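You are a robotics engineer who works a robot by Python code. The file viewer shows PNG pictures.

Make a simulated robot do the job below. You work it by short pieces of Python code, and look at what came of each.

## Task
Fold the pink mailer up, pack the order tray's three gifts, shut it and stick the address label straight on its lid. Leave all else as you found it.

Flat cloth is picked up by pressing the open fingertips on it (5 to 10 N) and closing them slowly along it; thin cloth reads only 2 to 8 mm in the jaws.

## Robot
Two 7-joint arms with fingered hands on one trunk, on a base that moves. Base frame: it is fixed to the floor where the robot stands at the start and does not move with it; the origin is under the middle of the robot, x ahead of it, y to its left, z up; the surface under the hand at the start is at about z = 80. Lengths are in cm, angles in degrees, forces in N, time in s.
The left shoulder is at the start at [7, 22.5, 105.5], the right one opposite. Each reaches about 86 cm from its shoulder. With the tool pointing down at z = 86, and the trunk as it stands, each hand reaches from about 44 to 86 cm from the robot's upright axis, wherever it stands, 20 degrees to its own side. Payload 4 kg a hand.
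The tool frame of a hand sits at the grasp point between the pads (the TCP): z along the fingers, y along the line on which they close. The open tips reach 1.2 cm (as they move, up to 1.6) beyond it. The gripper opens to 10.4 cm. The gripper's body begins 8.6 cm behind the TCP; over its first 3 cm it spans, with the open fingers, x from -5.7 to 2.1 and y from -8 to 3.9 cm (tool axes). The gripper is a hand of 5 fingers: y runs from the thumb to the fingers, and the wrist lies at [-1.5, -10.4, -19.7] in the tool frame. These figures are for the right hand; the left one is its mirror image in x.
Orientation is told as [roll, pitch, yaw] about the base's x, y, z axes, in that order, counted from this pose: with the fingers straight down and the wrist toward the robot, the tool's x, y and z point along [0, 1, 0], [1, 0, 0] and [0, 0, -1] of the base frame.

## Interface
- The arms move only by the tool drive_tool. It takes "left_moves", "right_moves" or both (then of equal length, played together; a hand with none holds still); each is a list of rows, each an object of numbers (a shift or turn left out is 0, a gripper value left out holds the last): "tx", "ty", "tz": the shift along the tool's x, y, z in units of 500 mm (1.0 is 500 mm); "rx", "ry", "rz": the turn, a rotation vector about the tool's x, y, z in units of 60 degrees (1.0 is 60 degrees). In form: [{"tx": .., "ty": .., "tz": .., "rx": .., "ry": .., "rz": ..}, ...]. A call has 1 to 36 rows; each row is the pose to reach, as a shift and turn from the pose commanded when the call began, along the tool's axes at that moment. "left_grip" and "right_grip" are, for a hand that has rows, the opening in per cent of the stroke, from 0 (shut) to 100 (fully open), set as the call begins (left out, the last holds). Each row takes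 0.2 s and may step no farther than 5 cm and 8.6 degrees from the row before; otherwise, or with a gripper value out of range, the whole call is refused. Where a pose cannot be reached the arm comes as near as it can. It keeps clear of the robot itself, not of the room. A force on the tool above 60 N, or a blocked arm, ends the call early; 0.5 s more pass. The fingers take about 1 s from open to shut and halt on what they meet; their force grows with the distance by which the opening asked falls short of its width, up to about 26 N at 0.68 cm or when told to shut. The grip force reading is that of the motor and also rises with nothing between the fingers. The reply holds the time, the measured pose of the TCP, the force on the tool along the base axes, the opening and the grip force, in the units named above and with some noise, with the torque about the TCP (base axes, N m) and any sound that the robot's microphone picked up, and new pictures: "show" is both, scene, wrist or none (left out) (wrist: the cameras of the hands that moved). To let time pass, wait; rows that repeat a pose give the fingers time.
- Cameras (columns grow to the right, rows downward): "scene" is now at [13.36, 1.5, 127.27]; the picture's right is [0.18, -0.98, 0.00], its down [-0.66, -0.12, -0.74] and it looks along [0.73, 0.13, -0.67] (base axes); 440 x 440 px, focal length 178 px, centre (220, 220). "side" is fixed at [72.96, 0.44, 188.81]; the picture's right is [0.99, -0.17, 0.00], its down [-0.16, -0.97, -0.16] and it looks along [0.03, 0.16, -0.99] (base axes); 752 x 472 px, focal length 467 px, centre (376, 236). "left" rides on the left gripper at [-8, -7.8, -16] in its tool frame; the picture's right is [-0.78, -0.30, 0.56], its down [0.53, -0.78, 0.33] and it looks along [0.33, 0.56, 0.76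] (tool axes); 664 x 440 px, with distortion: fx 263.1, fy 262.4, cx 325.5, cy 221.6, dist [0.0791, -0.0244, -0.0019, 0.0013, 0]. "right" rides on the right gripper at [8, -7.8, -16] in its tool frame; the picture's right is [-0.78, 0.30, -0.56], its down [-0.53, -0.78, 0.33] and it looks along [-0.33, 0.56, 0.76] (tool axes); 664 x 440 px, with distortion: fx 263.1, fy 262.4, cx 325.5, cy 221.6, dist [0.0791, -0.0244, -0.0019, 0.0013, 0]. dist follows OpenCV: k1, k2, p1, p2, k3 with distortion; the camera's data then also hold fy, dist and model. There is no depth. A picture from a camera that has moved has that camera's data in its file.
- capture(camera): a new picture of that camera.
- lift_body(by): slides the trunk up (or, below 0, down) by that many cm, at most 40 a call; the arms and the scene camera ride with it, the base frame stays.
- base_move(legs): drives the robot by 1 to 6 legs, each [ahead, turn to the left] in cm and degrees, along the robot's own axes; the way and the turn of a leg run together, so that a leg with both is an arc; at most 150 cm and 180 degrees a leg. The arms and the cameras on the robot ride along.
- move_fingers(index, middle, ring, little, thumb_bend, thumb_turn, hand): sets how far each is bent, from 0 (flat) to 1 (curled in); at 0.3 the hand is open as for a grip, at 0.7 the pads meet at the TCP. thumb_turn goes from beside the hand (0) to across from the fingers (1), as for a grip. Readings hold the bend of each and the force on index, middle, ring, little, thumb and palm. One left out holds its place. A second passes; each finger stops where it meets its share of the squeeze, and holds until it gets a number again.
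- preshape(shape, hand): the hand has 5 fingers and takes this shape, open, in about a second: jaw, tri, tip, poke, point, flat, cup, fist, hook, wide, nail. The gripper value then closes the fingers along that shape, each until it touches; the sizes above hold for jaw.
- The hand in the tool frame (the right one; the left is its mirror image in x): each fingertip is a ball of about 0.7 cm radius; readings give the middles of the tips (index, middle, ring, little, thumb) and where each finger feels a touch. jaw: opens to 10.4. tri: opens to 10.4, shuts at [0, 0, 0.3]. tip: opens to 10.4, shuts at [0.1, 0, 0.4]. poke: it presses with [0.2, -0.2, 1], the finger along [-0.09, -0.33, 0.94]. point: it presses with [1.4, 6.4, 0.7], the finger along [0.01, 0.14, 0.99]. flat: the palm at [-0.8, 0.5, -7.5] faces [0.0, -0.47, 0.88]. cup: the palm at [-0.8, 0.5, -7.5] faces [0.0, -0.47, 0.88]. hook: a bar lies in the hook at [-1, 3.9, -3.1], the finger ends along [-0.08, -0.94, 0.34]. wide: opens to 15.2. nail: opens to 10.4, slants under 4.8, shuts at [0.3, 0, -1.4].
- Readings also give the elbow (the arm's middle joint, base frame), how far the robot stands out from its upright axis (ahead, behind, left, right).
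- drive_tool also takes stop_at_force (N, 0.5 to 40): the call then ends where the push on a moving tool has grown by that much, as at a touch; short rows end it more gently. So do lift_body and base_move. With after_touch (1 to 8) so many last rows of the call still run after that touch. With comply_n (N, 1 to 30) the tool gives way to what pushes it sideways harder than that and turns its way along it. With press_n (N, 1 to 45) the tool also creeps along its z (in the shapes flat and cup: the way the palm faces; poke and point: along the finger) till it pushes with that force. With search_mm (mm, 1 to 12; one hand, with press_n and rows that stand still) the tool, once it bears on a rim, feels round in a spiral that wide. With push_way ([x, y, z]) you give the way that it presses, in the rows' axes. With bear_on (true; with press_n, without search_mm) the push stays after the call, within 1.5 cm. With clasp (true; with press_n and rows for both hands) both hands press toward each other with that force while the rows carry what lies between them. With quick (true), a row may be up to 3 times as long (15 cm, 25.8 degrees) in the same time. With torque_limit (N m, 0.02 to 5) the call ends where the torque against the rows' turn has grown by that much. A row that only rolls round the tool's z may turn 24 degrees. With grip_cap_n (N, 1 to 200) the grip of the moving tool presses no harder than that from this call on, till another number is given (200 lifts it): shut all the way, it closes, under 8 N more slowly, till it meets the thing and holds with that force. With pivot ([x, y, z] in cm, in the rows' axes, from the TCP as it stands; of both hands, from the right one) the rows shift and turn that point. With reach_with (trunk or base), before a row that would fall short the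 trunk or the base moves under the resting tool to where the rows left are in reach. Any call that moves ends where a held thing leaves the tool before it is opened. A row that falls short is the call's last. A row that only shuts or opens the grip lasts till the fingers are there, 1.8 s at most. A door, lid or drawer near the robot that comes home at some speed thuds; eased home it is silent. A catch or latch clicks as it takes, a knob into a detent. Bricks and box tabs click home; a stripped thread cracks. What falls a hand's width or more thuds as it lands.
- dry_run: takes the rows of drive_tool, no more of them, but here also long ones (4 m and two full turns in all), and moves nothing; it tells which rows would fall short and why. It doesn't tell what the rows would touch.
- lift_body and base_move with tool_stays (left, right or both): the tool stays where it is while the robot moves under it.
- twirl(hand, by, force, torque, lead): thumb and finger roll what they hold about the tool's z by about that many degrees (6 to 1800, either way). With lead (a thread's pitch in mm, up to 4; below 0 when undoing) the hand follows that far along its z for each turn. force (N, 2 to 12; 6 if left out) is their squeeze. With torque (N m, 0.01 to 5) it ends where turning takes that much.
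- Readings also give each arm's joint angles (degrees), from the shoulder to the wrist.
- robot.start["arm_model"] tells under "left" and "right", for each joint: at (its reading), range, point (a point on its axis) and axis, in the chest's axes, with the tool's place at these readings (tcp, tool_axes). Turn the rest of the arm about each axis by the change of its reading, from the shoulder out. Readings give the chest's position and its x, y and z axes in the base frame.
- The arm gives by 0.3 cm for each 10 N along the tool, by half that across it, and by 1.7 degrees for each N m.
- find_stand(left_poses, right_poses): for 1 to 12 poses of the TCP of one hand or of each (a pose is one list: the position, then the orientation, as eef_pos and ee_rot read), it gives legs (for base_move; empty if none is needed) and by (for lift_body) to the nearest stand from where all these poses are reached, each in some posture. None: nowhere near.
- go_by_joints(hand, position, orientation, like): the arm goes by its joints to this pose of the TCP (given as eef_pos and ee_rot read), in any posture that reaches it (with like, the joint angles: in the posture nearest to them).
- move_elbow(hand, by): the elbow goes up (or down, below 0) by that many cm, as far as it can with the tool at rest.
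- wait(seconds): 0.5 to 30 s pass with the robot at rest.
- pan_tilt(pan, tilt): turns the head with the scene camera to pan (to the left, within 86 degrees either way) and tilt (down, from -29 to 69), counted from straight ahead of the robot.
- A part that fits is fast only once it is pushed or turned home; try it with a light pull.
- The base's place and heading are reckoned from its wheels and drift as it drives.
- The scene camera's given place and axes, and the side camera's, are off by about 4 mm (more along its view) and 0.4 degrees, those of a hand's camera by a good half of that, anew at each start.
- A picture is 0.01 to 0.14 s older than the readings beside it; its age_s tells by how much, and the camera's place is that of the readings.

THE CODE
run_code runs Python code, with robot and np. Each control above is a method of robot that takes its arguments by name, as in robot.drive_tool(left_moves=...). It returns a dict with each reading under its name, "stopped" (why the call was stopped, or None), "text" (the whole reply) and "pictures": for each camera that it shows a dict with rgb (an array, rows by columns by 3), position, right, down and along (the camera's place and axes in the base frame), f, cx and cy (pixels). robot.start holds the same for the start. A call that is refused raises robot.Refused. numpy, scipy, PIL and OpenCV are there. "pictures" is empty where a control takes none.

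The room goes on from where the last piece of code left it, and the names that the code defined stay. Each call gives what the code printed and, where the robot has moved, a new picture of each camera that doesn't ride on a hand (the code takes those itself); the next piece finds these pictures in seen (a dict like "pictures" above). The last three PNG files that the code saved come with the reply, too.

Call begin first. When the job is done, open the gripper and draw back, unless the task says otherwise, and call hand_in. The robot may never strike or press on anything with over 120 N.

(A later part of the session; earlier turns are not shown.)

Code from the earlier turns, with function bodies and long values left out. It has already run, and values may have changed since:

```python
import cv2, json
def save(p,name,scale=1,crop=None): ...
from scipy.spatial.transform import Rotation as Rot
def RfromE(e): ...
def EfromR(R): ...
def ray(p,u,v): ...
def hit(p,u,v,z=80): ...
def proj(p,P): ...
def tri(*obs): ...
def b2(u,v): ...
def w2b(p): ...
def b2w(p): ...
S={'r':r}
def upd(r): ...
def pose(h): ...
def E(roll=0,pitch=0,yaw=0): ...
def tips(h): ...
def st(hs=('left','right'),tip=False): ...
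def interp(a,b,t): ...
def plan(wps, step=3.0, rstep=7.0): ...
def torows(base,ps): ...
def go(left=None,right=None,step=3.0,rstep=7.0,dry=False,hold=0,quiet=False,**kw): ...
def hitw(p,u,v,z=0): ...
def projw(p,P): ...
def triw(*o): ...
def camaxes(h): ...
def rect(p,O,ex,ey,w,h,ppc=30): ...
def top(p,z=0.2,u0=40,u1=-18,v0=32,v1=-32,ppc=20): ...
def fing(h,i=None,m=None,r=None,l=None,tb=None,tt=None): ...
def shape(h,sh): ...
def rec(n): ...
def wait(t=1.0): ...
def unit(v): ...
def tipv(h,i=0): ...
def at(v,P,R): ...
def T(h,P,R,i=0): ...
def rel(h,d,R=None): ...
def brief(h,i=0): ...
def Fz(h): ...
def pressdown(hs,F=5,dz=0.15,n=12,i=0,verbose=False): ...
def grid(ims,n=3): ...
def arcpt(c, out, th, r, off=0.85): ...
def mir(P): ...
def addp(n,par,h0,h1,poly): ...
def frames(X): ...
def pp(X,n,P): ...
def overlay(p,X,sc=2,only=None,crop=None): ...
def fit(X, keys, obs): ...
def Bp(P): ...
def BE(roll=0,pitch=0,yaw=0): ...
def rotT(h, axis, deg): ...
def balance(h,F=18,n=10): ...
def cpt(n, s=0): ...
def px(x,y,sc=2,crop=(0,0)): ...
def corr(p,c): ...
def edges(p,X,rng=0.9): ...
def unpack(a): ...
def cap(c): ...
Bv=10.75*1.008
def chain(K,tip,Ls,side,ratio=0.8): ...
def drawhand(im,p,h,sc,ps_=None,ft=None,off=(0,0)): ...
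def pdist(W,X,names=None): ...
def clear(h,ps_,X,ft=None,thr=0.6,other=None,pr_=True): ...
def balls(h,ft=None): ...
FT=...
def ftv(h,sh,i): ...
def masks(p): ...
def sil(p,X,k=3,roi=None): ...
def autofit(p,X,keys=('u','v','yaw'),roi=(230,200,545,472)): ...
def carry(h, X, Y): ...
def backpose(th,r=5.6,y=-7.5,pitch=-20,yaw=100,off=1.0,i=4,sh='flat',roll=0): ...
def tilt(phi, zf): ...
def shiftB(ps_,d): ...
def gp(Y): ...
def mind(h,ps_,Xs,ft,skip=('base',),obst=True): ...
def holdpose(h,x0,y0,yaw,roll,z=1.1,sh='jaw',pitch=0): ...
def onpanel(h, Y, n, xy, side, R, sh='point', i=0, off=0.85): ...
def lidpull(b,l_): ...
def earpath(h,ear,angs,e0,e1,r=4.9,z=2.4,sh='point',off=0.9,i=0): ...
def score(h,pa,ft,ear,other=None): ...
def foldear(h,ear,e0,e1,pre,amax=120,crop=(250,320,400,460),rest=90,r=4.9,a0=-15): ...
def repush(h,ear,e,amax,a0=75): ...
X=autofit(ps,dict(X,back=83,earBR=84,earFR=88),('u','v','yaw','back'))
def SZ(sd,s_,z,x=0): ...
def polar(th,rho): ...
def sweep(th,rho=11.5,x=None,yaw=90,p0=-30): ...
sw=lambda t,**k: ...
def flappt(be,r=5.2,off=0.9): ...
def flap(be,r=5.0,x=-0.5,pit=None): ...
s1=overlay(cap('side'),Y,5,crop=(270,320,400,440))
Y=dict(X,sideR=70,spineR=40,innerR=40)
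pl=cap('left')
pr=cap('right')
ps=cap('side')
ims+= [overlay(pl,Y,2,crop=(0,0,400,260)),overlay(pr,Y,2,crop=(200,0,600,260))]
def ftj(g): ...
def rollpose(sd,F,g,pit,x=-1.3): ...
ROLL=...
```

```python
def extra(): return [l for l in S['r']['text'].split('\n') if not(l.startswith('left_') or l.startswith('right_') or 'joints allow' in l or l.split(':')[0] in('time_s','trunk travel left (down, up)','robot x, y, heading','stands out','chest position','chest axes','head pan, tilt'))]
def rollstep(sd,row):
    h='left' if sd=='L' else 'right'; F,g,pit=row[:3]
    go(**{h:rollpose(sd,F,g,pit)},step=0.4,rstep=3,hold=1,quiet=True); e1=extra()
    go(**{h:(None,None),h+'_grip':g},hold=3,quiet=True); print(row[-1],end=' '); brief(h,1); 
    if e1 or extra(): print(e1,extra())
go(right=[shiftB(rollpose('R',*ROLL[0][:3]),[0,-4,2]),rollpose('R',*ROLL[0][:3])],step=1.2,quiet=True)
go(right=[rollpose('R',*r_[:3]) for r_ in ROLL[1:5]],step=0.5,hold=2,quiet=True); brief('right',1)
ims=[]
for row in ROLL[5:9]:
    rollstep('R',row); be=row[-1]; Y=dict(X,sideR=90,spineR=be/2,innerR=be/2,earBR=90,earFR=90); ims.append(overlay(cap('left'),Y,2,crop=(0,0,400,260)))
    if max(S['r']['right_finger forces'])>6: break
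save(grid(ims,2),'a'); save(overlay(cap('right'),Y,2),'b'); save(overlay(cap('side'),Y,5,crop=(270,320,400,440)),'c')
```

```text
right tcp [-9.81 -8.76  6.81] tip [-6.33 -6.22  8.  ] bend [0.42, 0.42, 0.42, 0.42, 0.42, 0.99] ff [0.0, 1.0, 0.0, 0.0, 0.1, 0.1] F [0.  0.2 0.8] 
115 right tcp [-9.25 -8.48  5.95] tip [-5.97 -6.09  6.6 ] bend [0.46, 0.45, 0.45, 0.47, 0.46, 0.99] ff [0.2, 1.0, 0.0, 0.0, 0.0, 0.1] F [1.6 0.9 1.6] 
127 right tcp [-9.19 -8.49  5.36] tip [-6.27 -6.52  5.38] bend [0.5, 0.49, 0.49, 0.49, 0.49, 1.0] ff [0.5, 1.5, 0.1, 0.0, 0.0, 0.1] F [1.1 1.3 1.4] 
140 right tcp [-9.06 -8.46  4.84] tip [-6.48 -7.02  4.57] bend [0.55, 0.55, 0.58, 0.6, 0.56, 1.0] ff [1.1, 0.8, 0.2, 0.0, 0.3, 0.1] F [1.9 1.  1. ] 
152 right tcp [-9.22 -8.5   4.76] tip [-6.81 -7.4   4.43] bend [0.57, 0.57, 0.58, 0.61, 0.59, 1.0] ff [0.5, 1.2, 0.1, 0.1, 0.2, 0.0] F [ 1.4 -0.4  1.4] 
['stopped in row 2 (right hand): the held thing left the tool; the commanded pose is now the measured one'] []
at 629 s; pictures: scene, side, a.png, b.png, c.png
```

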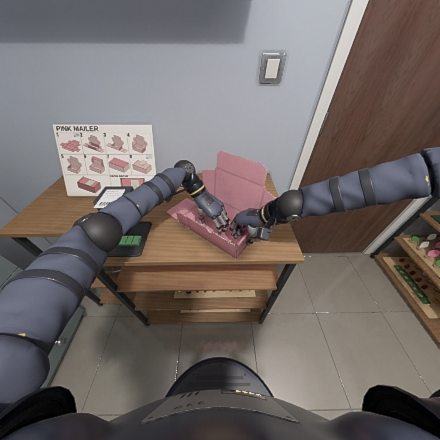

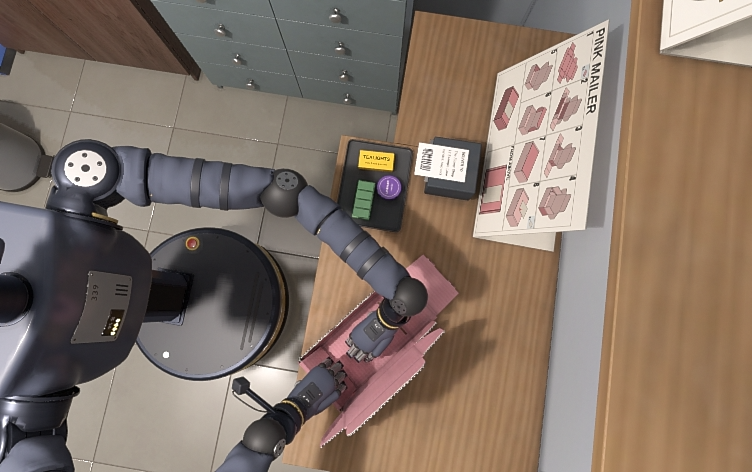

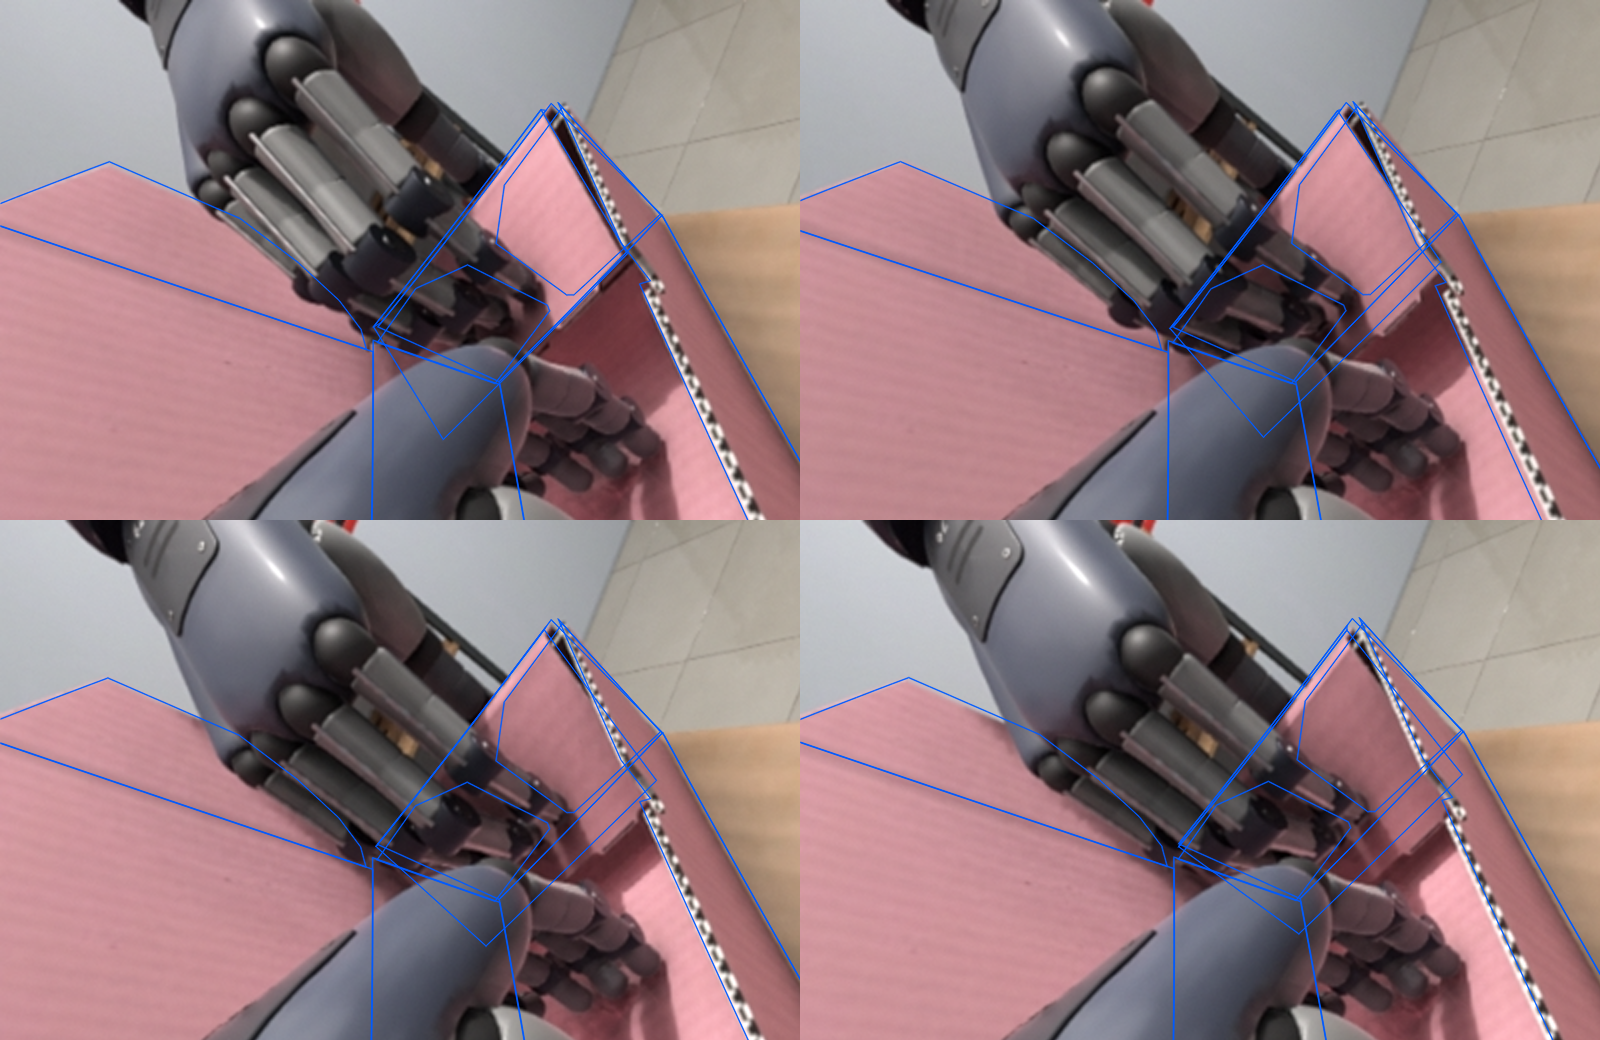

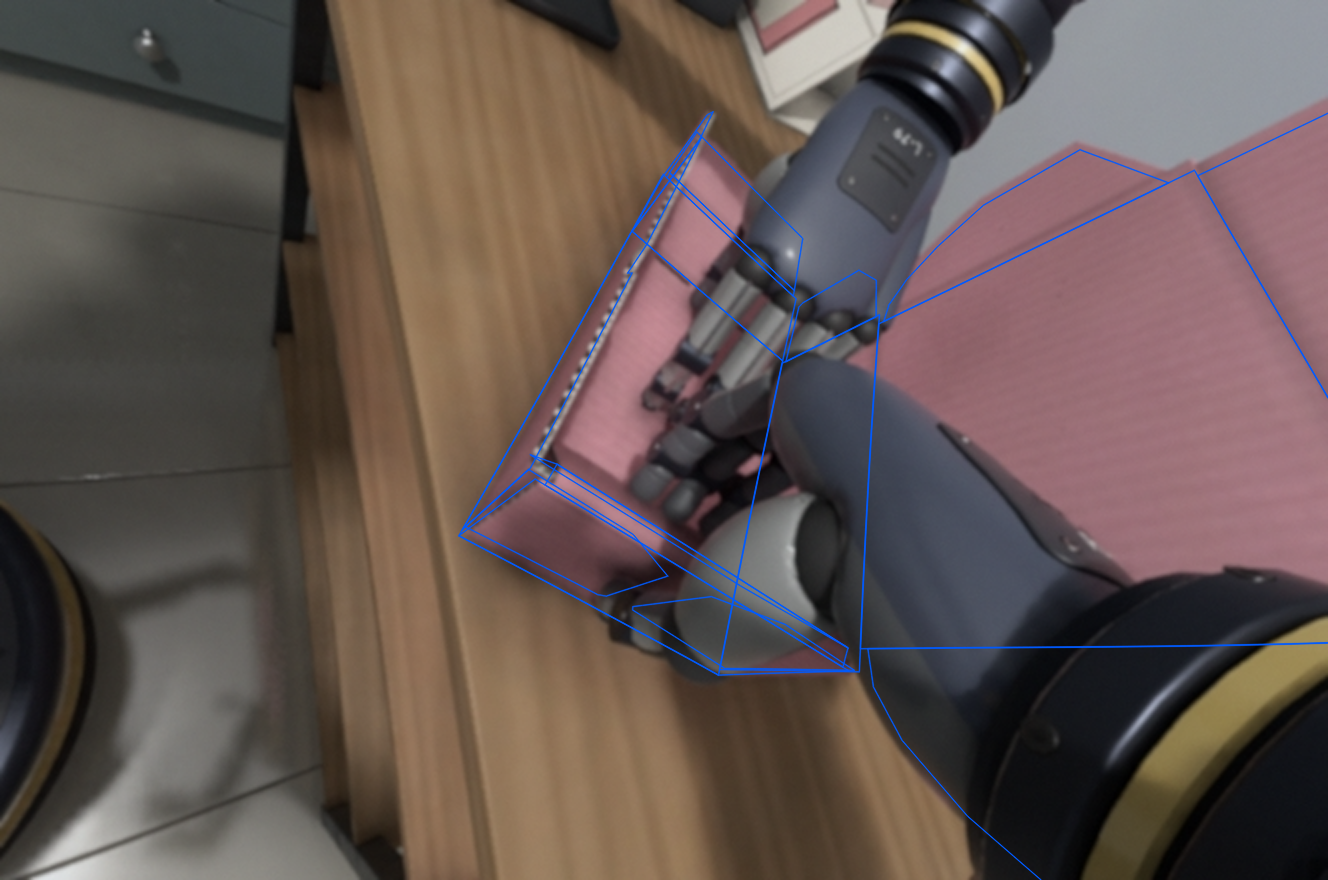

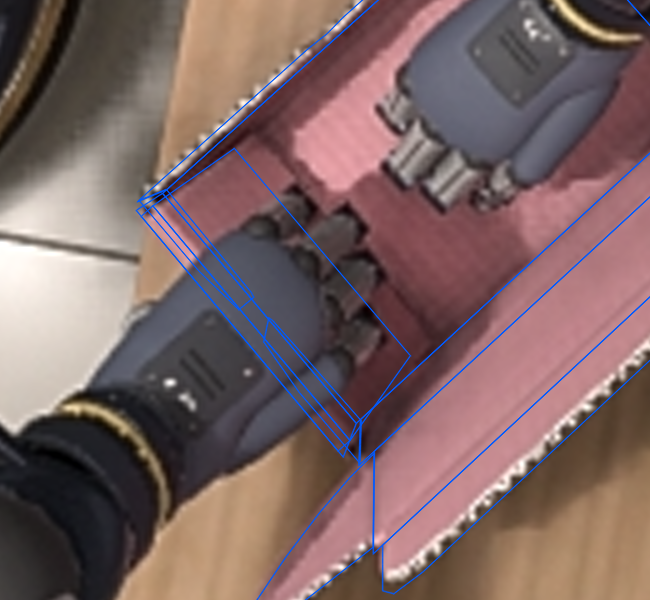

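```python
def gos(n=4,**k):
    ex=[]
    for i in range(n):
        r=go(quiet=True,**k); ex+=extra()
        if not(r.get('stopped') and 'left the tool' in r['stopped']): break
        for h in ('left','right'):
            if isinstance(k.get(h),list): k[h]=k[h][-1:]
    return ex
def rollstep(sd,row):
    h='left' if sd=='L' else 'right'; F,g,pit=row[:3]
    e1=gos(**{h:rollpose(sd,F,g,pit)},step=0.4,rstep=3,hold=1)
    e2=gos(**{h:(None,None),h+'_grip':g},hold=3); print(row[-1],'w',S['r'][h+'_gripper_width'],end=' '); brief(h,1); 
    if e1 or e2: print(e1,e2)
ims=[]
for row in ROLL[8:]:
    rollstep('R',row); be=row[-1]; Y=dict(X,sideR=90,spineR=be/2,innerR=be/2,earBR=90,earFR=90); ims.append(overlay(cap('left'),Y,2,crop=(100,0,400,260)))
    if max(S['r']['right_finger forces'])>8: break
save(grid(ims,3),'a'); save(overlay(cap('right'),Y,2),'b'); save(overlay(cap('side'),Y,5,crop=(270,320,400,440)),'c')
```

```text
152 w 3.34 right tcp [-9.47 -8.62  4.21] tip [-7.18 -7.56  3.81] bend [0.58, 0.57, 0.57, 0.57, 0.57, 1.0] ff [0.7, 0.8, 0.0, 0.0, 0.0, 0.0] F [0.5 1.3 1.2] 
['stopped in row 2 (right hand): the held thing left the tool; the commanded pose is now the measured one'] []
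164 w 2.4 right tcp [-9.54 -9.11  3.81] tip [-7.51 -8.27  3.52] bend [0.61, 0.61, 0.62, 0.65, 0.61, 1.0] ff [0.7, 0.5, 0.1, 0.1, 0.8, 0.0] F [ 0.7  0.4 -0.1] 
176 w 2.17 right tcp [-9.64 -8.94  3.6 ] tip [-7.71 -8.18  3.26] bend [0.62, 0.62, 0.63, 0.66, 0.63, 1.0] ff [5.7, 3.2, 2.3, 0.0, 9.7, 0.0] F [ 1.8 -1.1  3. ]
at 637 s; pictures: scene, side, a.png, b.png, c.png
```

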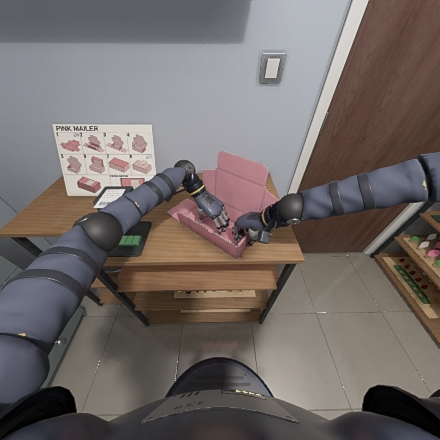

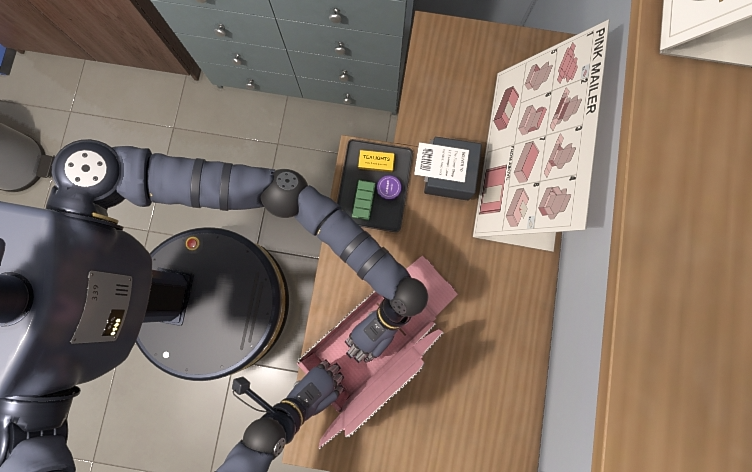

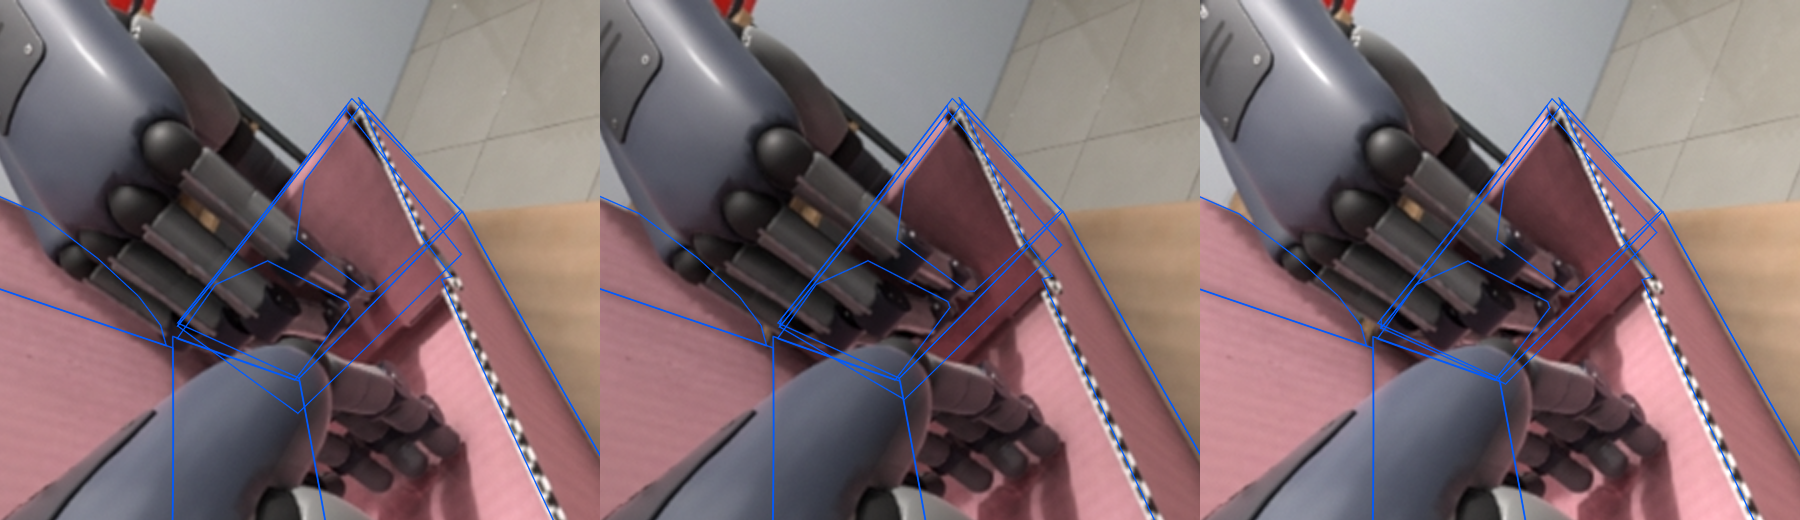

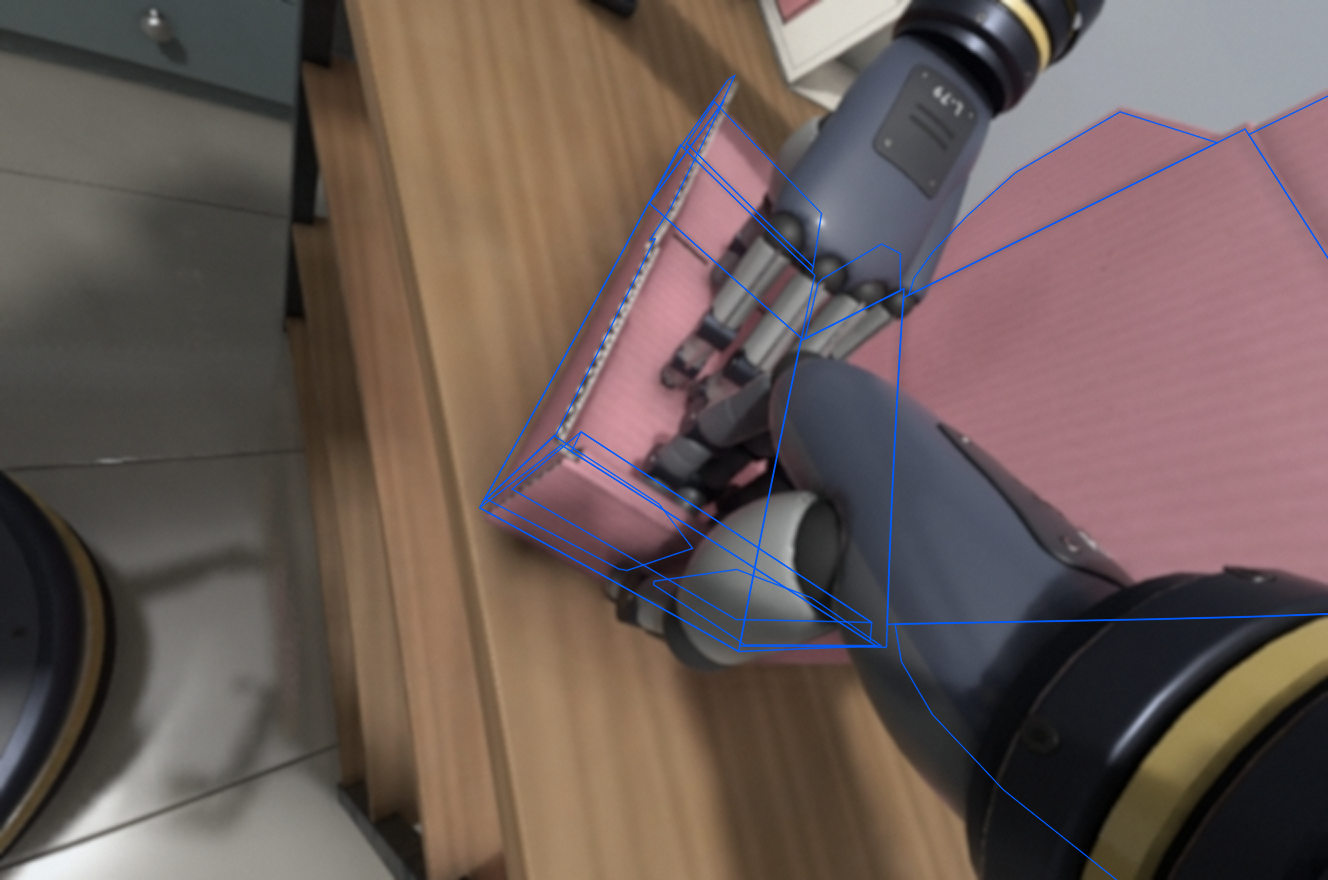

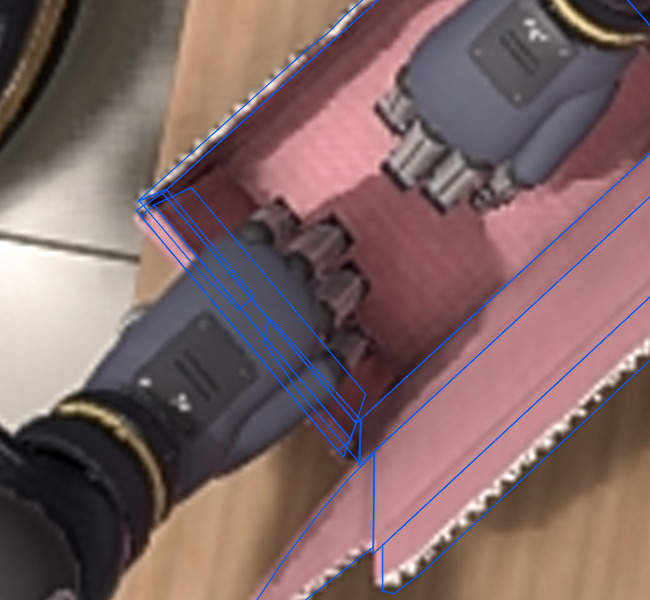

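```python
ims=[cv2.resize(cap('left')['rgb'][30:230,220:370],None,fx=3.5,fy=3.5,interpolation=cv2.INTER_CUBIC)]
for capn in (16,21):
    ex=gos(right=(None,None),right_grip=0,grip_cap_n=capn,hold=6); print(capn,'w',S['r']['right_gripper_width'],'gf',S['r']['right_grasp_force'],ex); brief('right',1); brief('left')
    ims.append(cv2.resize(cap('left')['rgb'][30:230,220:370],None,fx=3.5,fy=3.5,interpolation=cv2.INTER_CUBIC))
    if S['r']['right_gripper_width']<1.2: break
save((255*(np.hstack(ims)/255.)**0.7).astype(np.uint8),'a'); save(cap('right'),'b',4,(220,180,450,350))
```

```text
16 w 2.09 gf 15.6 []
right tcp [-9.64 -8.93  3.61] tip [-7.68 -8.3   3.3 ] bend [0.63, 0.63, 0.63, 0.66, 0.63, 1.0] ff [7.4, 4.7, 1.9, 0.0, 12.6, 0.0] F [ 1.  -0.5  2.6] 
left tcp [-0.2   2.21  1.61] tip [-3.43 -0.9   1.2 ] bend [0.42, 0.42, 0.42, 0.43, 0.44, 0.99] ff [0.1, 0.0, 0.0, 0.0, 0.0, 0.0] F [-0.4  0.6  0.2] 
21 w 1.86 gf 21.1 []
right tcp [-9.73 -8.93  3.59] tip [-7.95 -8.22  3.26] bend [0.63, 0.63, 0.64, 0.66, 0.63, 1.0] ff [10.1, 6.4, 2.5, 0.0, 18.7, 0.0] F [-0.3 -0.5  3.4] 
left tcp [-0.21  2.2   1.61] tip [-3.34 -1.01  1.12] bend [0.42, 0.42, 0.42, 0.43, 0.44, 0.99] ff [0.0, 0.0, 0.0, 0.0, 0.0, 0.0] F [ 0.3 -0.3  0. ]
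at 640 s; pictures: scene, side, a.png, b.png
```

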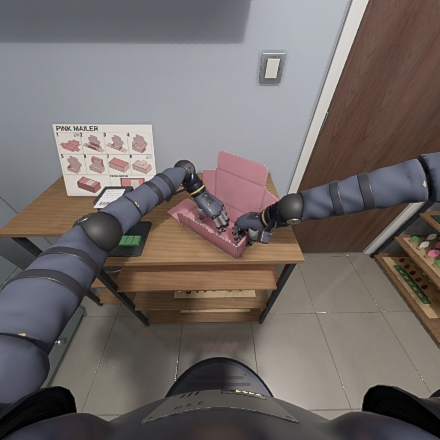

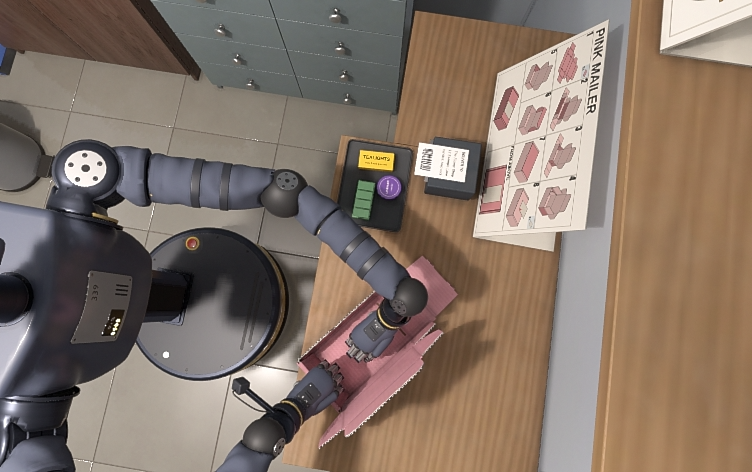

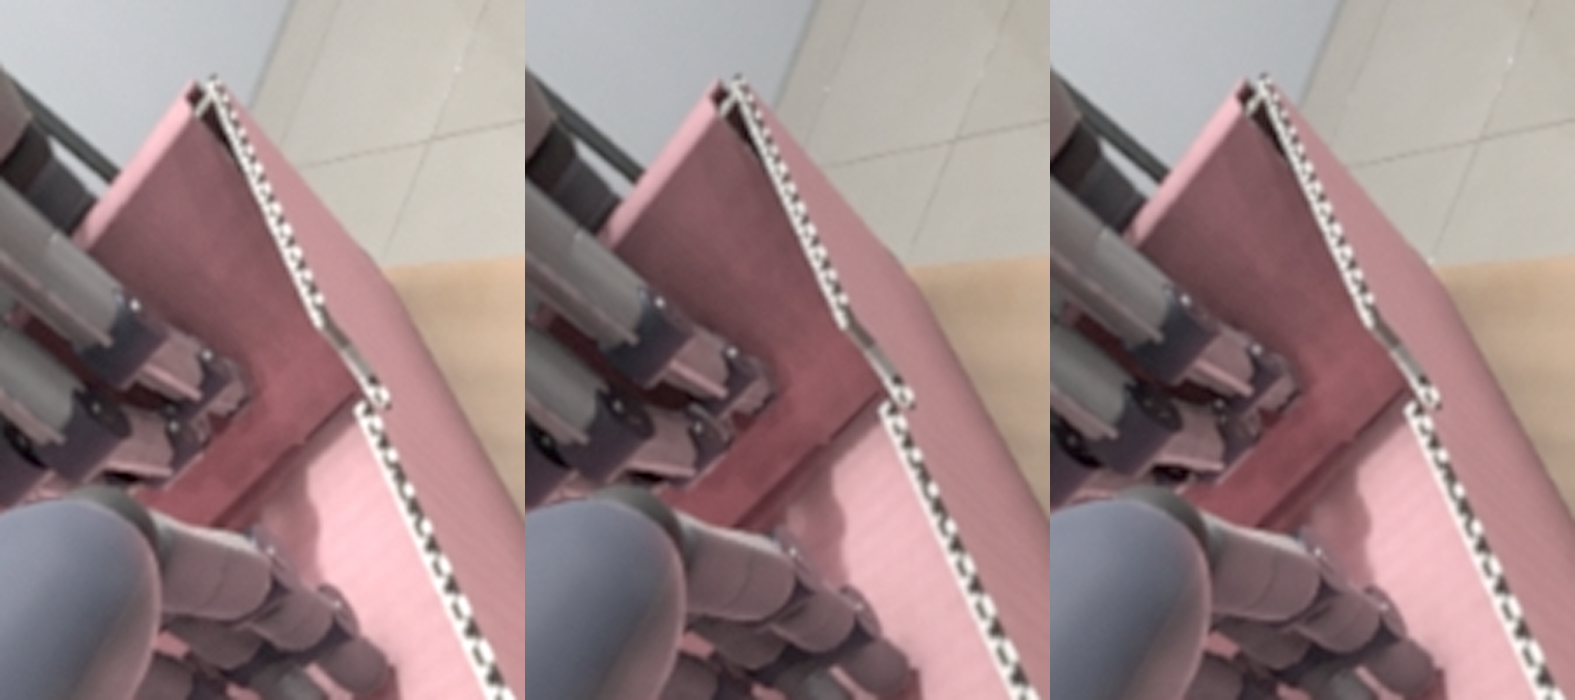

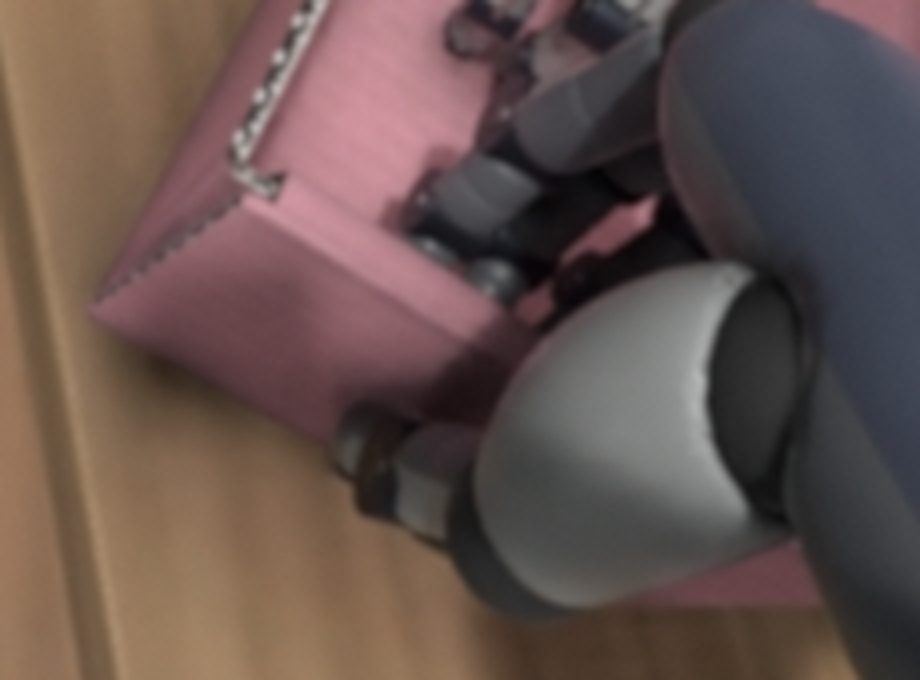

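```python
pressdown('left',10,dz=0.15)
print(gos(right=(None,None),right_grip=24,grip_cap_n=10,hold=3)); brief('right',1)
q=(SZ('R',0.75,2.25,-0.9),BE(0,0,90))
clear('right',q,dict(X,sideR=90,spineR=90,innerR=70,earBR=90,earFR=90),ftj(24),thr=1.0)
print(gos(right=q,step=0.3,hold=2)); brief('right',1)
ims=[]
for capn in (14,20,26):
    ex=gos(right=(None,None),right_grip=0,grip_cap_n=capn,hold=6); print(capn,'w',S['r']['right_gripper_width'],'gf',S['r']['right_grasp_force'],ex); brief('right',1); brief('left')
    ims.append(cv2.resize(cap('left')['rgb'][30:230,220:370],None,fx=3.5,fy=3.5,interpolation=cv2.INTER_CUBIC))
    if S['r']['right_gripper_width']<1.1: break
save((255*(np.hstack(ims)/255.)**0.7).astype(np.uint8),'a'); save(cap('right'),'b',4,(220,150,450,350))
```

```text
left tcp [-0.23  2.19  1.42] tip [-3.42 -0.88  1.03] bend [0.42, 0.42, 0.42, 0.43, 0.44, 0.99] ff [6.1, 0.0, 0.2, 0.0, 5.6, 0.1] F [ 1.8  0.5 11.4] 
[]
right tcp [-9.7  -8.93  3.53] tip [-7.79 -8.34  3.22] bend [0.62, 0.63, 0.61, 0.6, 0.59, 1.0] ff [0.0, 0.1, 0.0, 0.0, 0.0, 0.1] F [-0.1 -0.6 -0.1] 
base:idx3+0.8,mid3+0.8  earFR:th3+0.7  sideR:th3+0.4  innerR:idx3-0.8,mid3-0.8,ring3-0.6,lit3-0.1
[]
right tcp [-9.44 -9.3   2.16] tip [-7.34 -8.48  1.78] bend [0.6, 0.6, 0.61, 0.6, 0.61, 1.0] ff [0.9, 1.0, 0.1, 0.0, 0.1, 0.0] F [1.  1.5 0.7] 
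14 w 2.09 gf 14.0 []
right tcp [-9.42 -9.3   2.09] tip [-7.4  -8.45  1.74] bend [0.62, 0.62, 0.62, 0.65, 0.64, 1.0] ff [4.6, 2.8, 2.2, 0.0, 11.4, 0.0] F [-0.4 -1.3 -0.2] 
left tcp [-0.25  2.21  1.45] tip [-3.38 -0.72  1.06] bend [0.43, 0.42, 0.42, 0.43, 0.42, 0.99] ff [7.9, 0.0, 0.0, 0.0, 4.9, 0.0] F [ 0.2 -0.7 13.7] 
20 w 1.73 gf 20.1 []
right tcp [-9.59 -9.54  1.96] tip [-7.78 -9.05  1.63] bend [0.66, 0.65, 0.65, 0.65, 0.66, 1.0] ff [5.1, 2.0, 2.7, 0.0, 16.0, 0.1] F [-3.2 -5.1 -0.5] 
left tcp [-0.26  2.21  1.44] tip [-3.39 -0.71  1.04] bend [0.43, 0.42, 0.42, 0.43, 0.42, 0.99] ff [5.7, 0.0, 0.0, 0.1, 6.6, 0.0] F [ 1.9  1.2 12.7] 
26 w 1.19 gf 25.9 []
right tcp [-9.54 -9.58  2.  ] tip [-7.92 -9.37  1.66] bend [0.68, 0.67, 0.67, 0.67, 0.68, 1.0] ff [7.9, 4.1, 2.8, 0.1, 21.0, 0.0] F [-3.8 -5.3  1.1] 
left tcp [-0.23  2.42  1.55] tip [-3.37 -0.45  1.05] bend [0.43, 0.42, 0.42, 0.43, 0.42, 0.99] ff [7.0, 0.0, 0.1, 0.0, 6.1, 0.0] F [ 3.7  1.9 13. ]
at 654 s; pictures: scene, side, a.png, b.png
```

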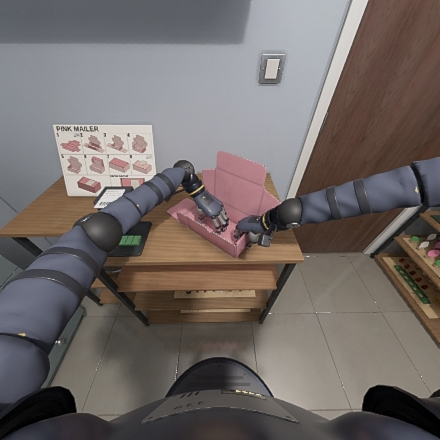

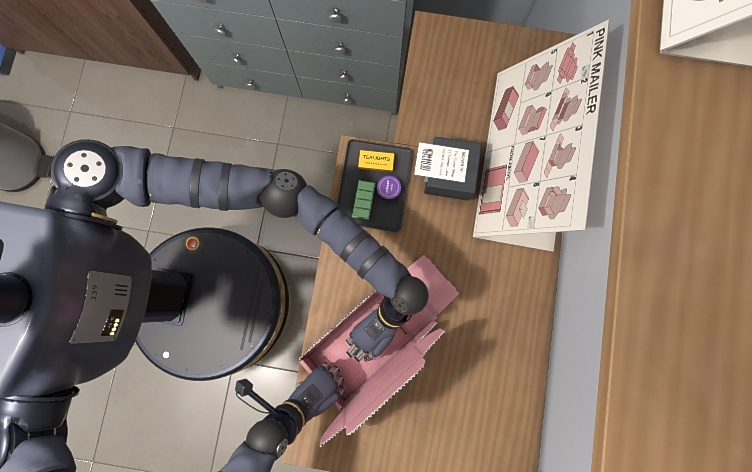

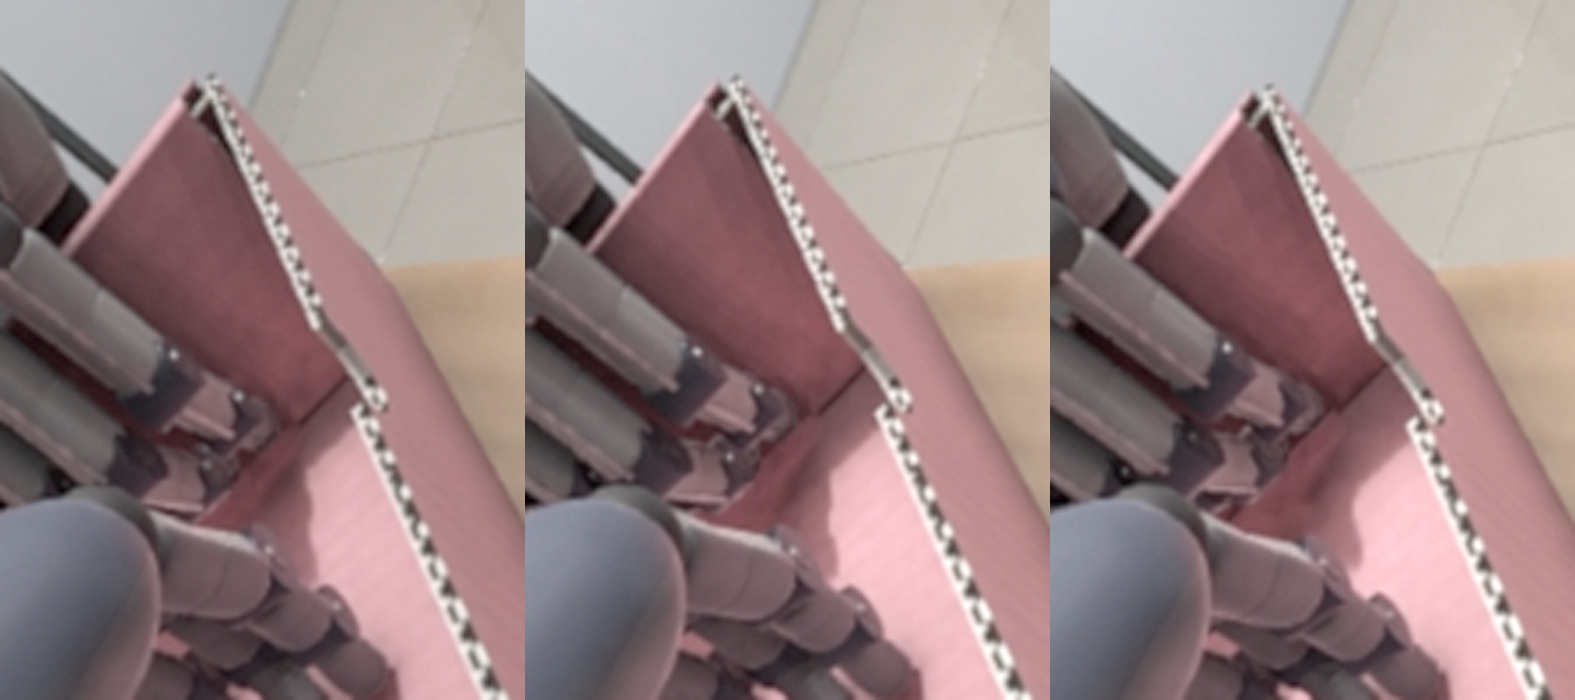

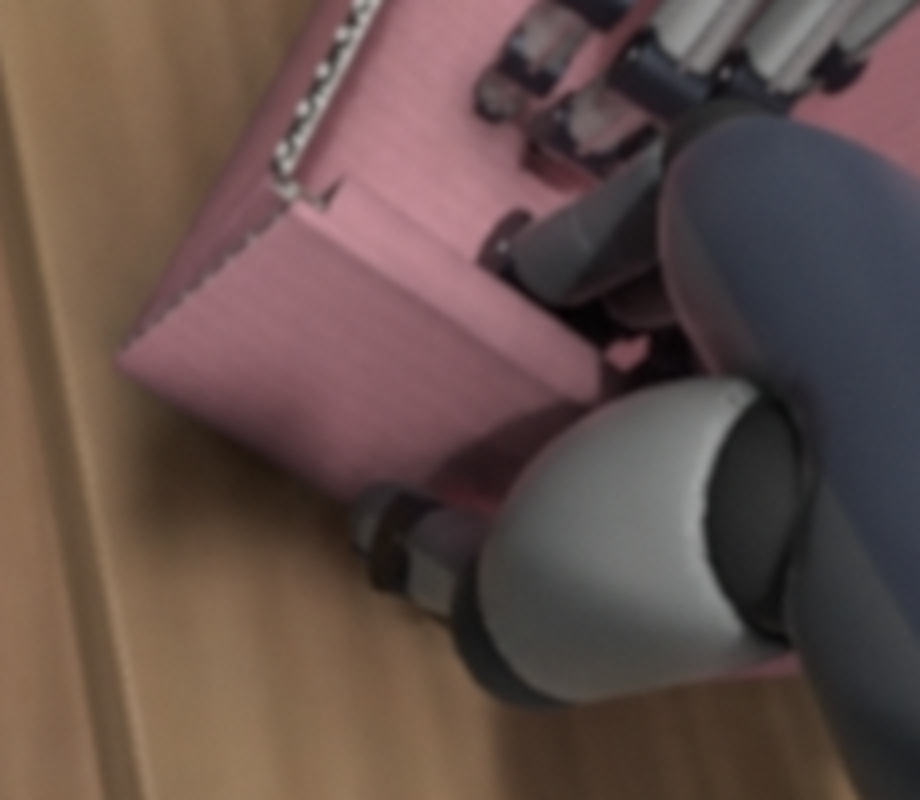

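```python
ims=[]
for k in range(3):
    ex=gos(right=shiftB(pose('right'),[0,-0.2,0]),hold=4); print('w',S['r']['right_gripper_width'],'gf',S['r']['right_grasp_force'],ex); brief('right',1); brief('left')
    ims.append(cv2.resize(cap('left')['rgb'][30:230,220:370],None,fx=3.5,fy=3.5,interpolation=cv2.INTER_CUBIC))
    if ex: break
save((255*(np.hstack(ims)/255.)**0.7).astype(np.uint8),'a'); print(S['r']['text'])
```

```text
w 1.27 gf 26.2 []
right tcp [-9.57 -9.59  1.94] tip [-7.92 -9.29  1.77] bend [0.68, 0.67, 0.67, 0.67, 0.68, 1.0] ff [8.8, 4.9, 3.1, 0.1, 18.4, 0.0] F [-1.  -1.2  0.3] 
left tcp [-0.22  2.24  1.45] tip [-3.4  -0.82  1.03] bend [0.41, 0.42, 0.42, 0.43, 0.4, 0.99] ff [5.8, 0.1, 0.0, 0.0, 8.0, 0.0] F [ 0.4  1.7 12.8] 
w 1.04 gf 26.0 []
right tcp [-9.68 -9.59  1.96] tip [-8.09 -9.17  1.68] bend [0.67, 0.66, 0.66, 0.67, 0.69, 1.0] ff [9.7, 6.9, 3.9, 0.4, 18.5, 0.0] F [ 2.   0.9 -0.5] 
left tcp [-0.22  2.17  1.4 ] tip [-3.44 -0.92  1.  ] bend [0.41, 0.42, 0.42, 0.43, 0.44, 0.99] ff [5.4, 0.0, 0.0, 0.0, 6.8, 0.0] F [-1.3  0.6 12.1] 
w 1.02 gf 26.2 []
right tcp [-9.9  -9.7   1.95] tip [-8.19 -9.4   1.68] bend [0.66, 0.66, 0.66, 0.67, 0.69, 1.0] ff [10.7, 7.9, 4.1, 0.3, 18.3, 0.1] F [3.  4.2 0.6] 
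left tcp [-0.17  2.34  1.46] tip [-3.4  -0.72  0.99] bend [0.41, 0.42, 0.42, 0.43, 0.41, 0.99] ff [4.0, 0.1, 0.0, 0.0, 9.2, 0.1] F [-2.9 -0.5 13.5] 
time_s: 657.6
left_eef_pos: [70.29, -4.03, 81.46]
left_ee_rot: [5.4, -0.3, -147.8]
left_force: [-2.9, 0.5, 13.5]
left_mean force: [-1.96, 0.76, 13.42]
left_torque: [0.19, -0.15, 0.02]
left_gripper_width: 7.54
left_grasp_force: 0.0
left_shape: jaw
left_bend: [0.41, 0.42, 0.42, 0.43, 0.41, 0.99]
left_finger forces: [4.0, 0.1, 0.0, 0.0, 9.2, 0.1]
left_fingertips: [[-0.62, 4.41, 0.44], [1.11, 4.4, 0.45], [2.71, 4.43, 0.0], [4.18, 4.34, -1.3], [-0.1, -4.44, 0.32]]
left_touch: [[-1.04, 4.88, 1.08], -, -, -, [-0.42, -5.08, 1.16]]
left_joint angles: [73.0, 11.1, -68.5, 48.1, 103.3, -90.0, -95.9]
left_elbow: [59.08, 25.37, 101.31]
right_eef_pos: [57.21, -12.31, 81.95]
right_ee_rot: [0.3, -0.4, 32.4]
right_force: [4.2, 3.0, 0.6]
right_mean force: [3.54, 3.03, -0.02]
right_torque: [0.06, 0.03, 0.16]
right_gripper_width: 1.02
right_grasp_force: 26.2
right_shape: jaw
right_bend: [0.66, 0.66, 0.66, 0.67, 0.69, 1.0]
right_finger forces: [10.7, 7.9, 4.1, 0.3, 18.3, 0.1]
right_fingertips: [[0.51, 1.25, 0.26], [-1.15, 1.31, 0.27], [-2.7, 1.23, -0.11], [-4.2, 1.43, -1.32], [0.0, -0.61, 0.0]]
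right_touch: [[0.61, 0.88, 0.27], [-1.19, 0.8, 0.29], [-2.68, 0.79, -0.11], -, [-0.06, -0.15, 0.18]]
right_joint angles: [-65.5, 144.7, 42.5, 113.0, 70.3, -18.6, 38.5]
right_elbow: [31.13, -36.34, 120.21]
right joints allow a turn about the tool's z of: [0.0, 0.0]
trunk travel left (down, up): [-59.4, 34.6]
robot x, y, heading: [13.3, 12.78, -19.5]
stands out: [71.2, 27.0, 34.9, 48.2]
chest position: [13.48, 12.89, 109.95]
chest axes: [[0.9425, -0.3342, 0.001], [0.3342, 0.9425, -0.0003], [-0.0009, 0.0006, 1.0]]
head pan, tilt: [-0.1, 44.9]
at 658 s; pictures: scene, side, a.png
```

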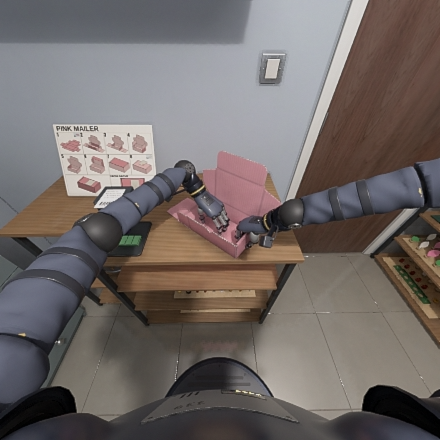

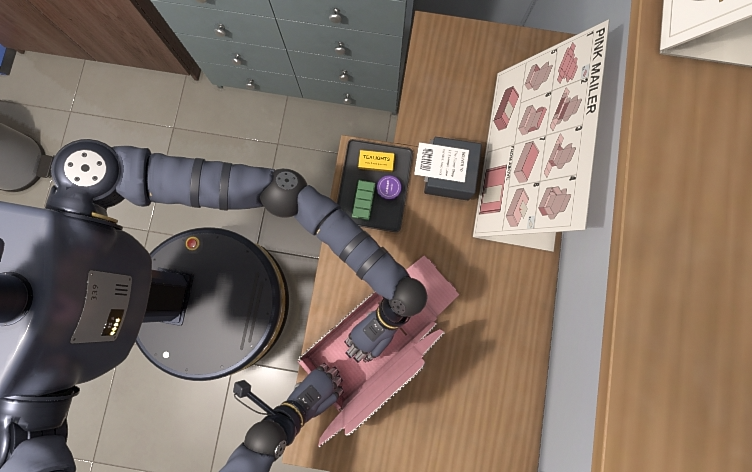

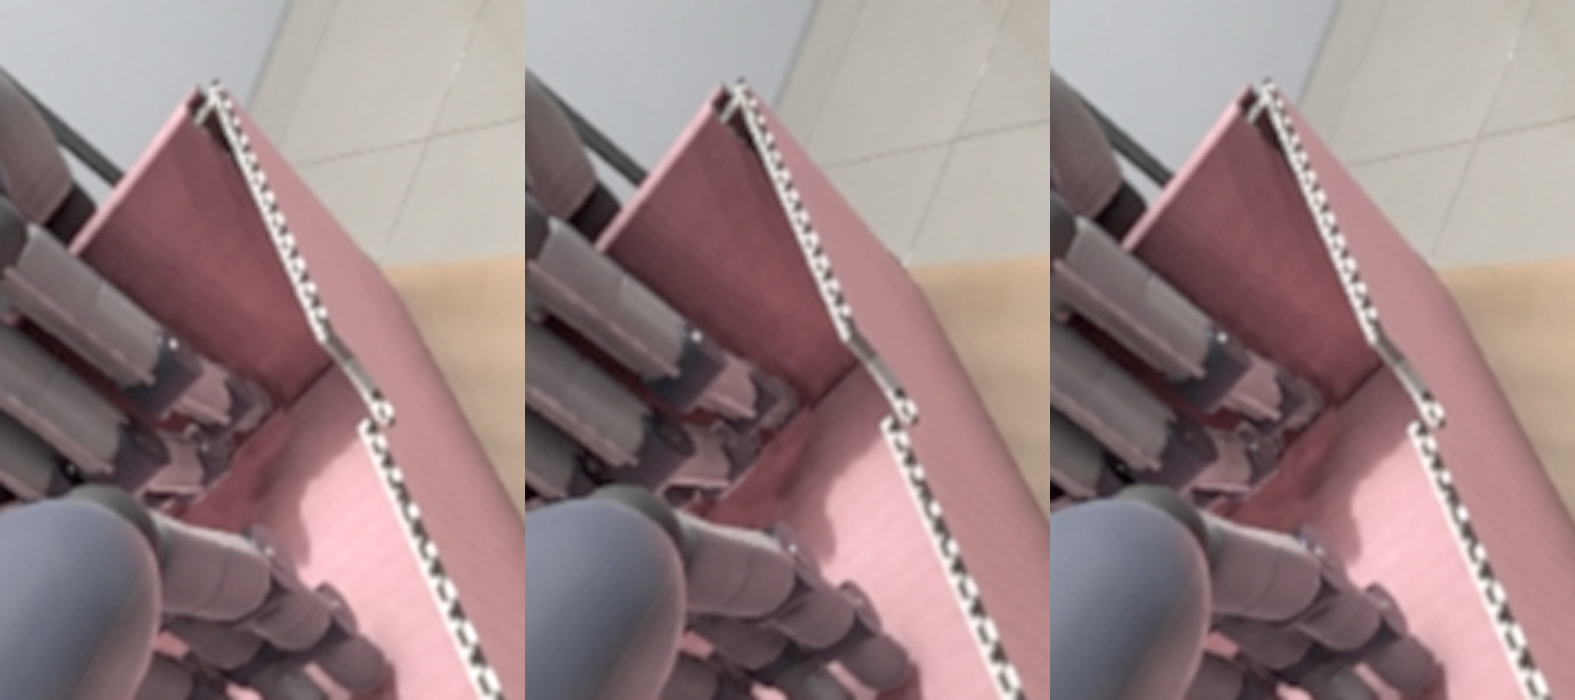

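```python
def w2B(P): return (np.array(P)-[X['u'],X['v'],0])@Rot.from_euler('z',X['yaw'],degrees=True).as_matrix()
X.update(sideR=90,spineR=90,innerR=90,earBR=90,earFR=90,front=89.5,back=85)
ps=cap('side'); X=autofit(ps,X,('u','v','yaw','back'))
pl=cap('left')
for q in [(314.3,134.3),(301.4,145.7)]: print(w2B(hitw(pl,*q,0.3)))
print('tips',w2B(tips('right')))
im=overlay(pl,X,5,only=['base','innerR','front'],crop=(220,30,460,340)); save((255*(im/255.)**0.7).astype(np.uint8),'a',0.8)
save(overlay(ps,X,6,crop=(280,320,400,440)),'b')
```

```text
{'u': -2.21, 'v': -1.68, 'yaw': -39.96, 'back': 84.98}
[-3.79 -9.67  0.3 ]
[-1.96 -9.83  0.3 ]
tips [[ -1.28  -9.84   1.7 ]
 [  0.38  -9.75   1.68]
 [  1.93  -9.81   2.05]
 [  3.43  -9.59   3.26]
 [ -0.74 -11.7    1.95]]
at 658 s; pictures: a.png, b.png
```

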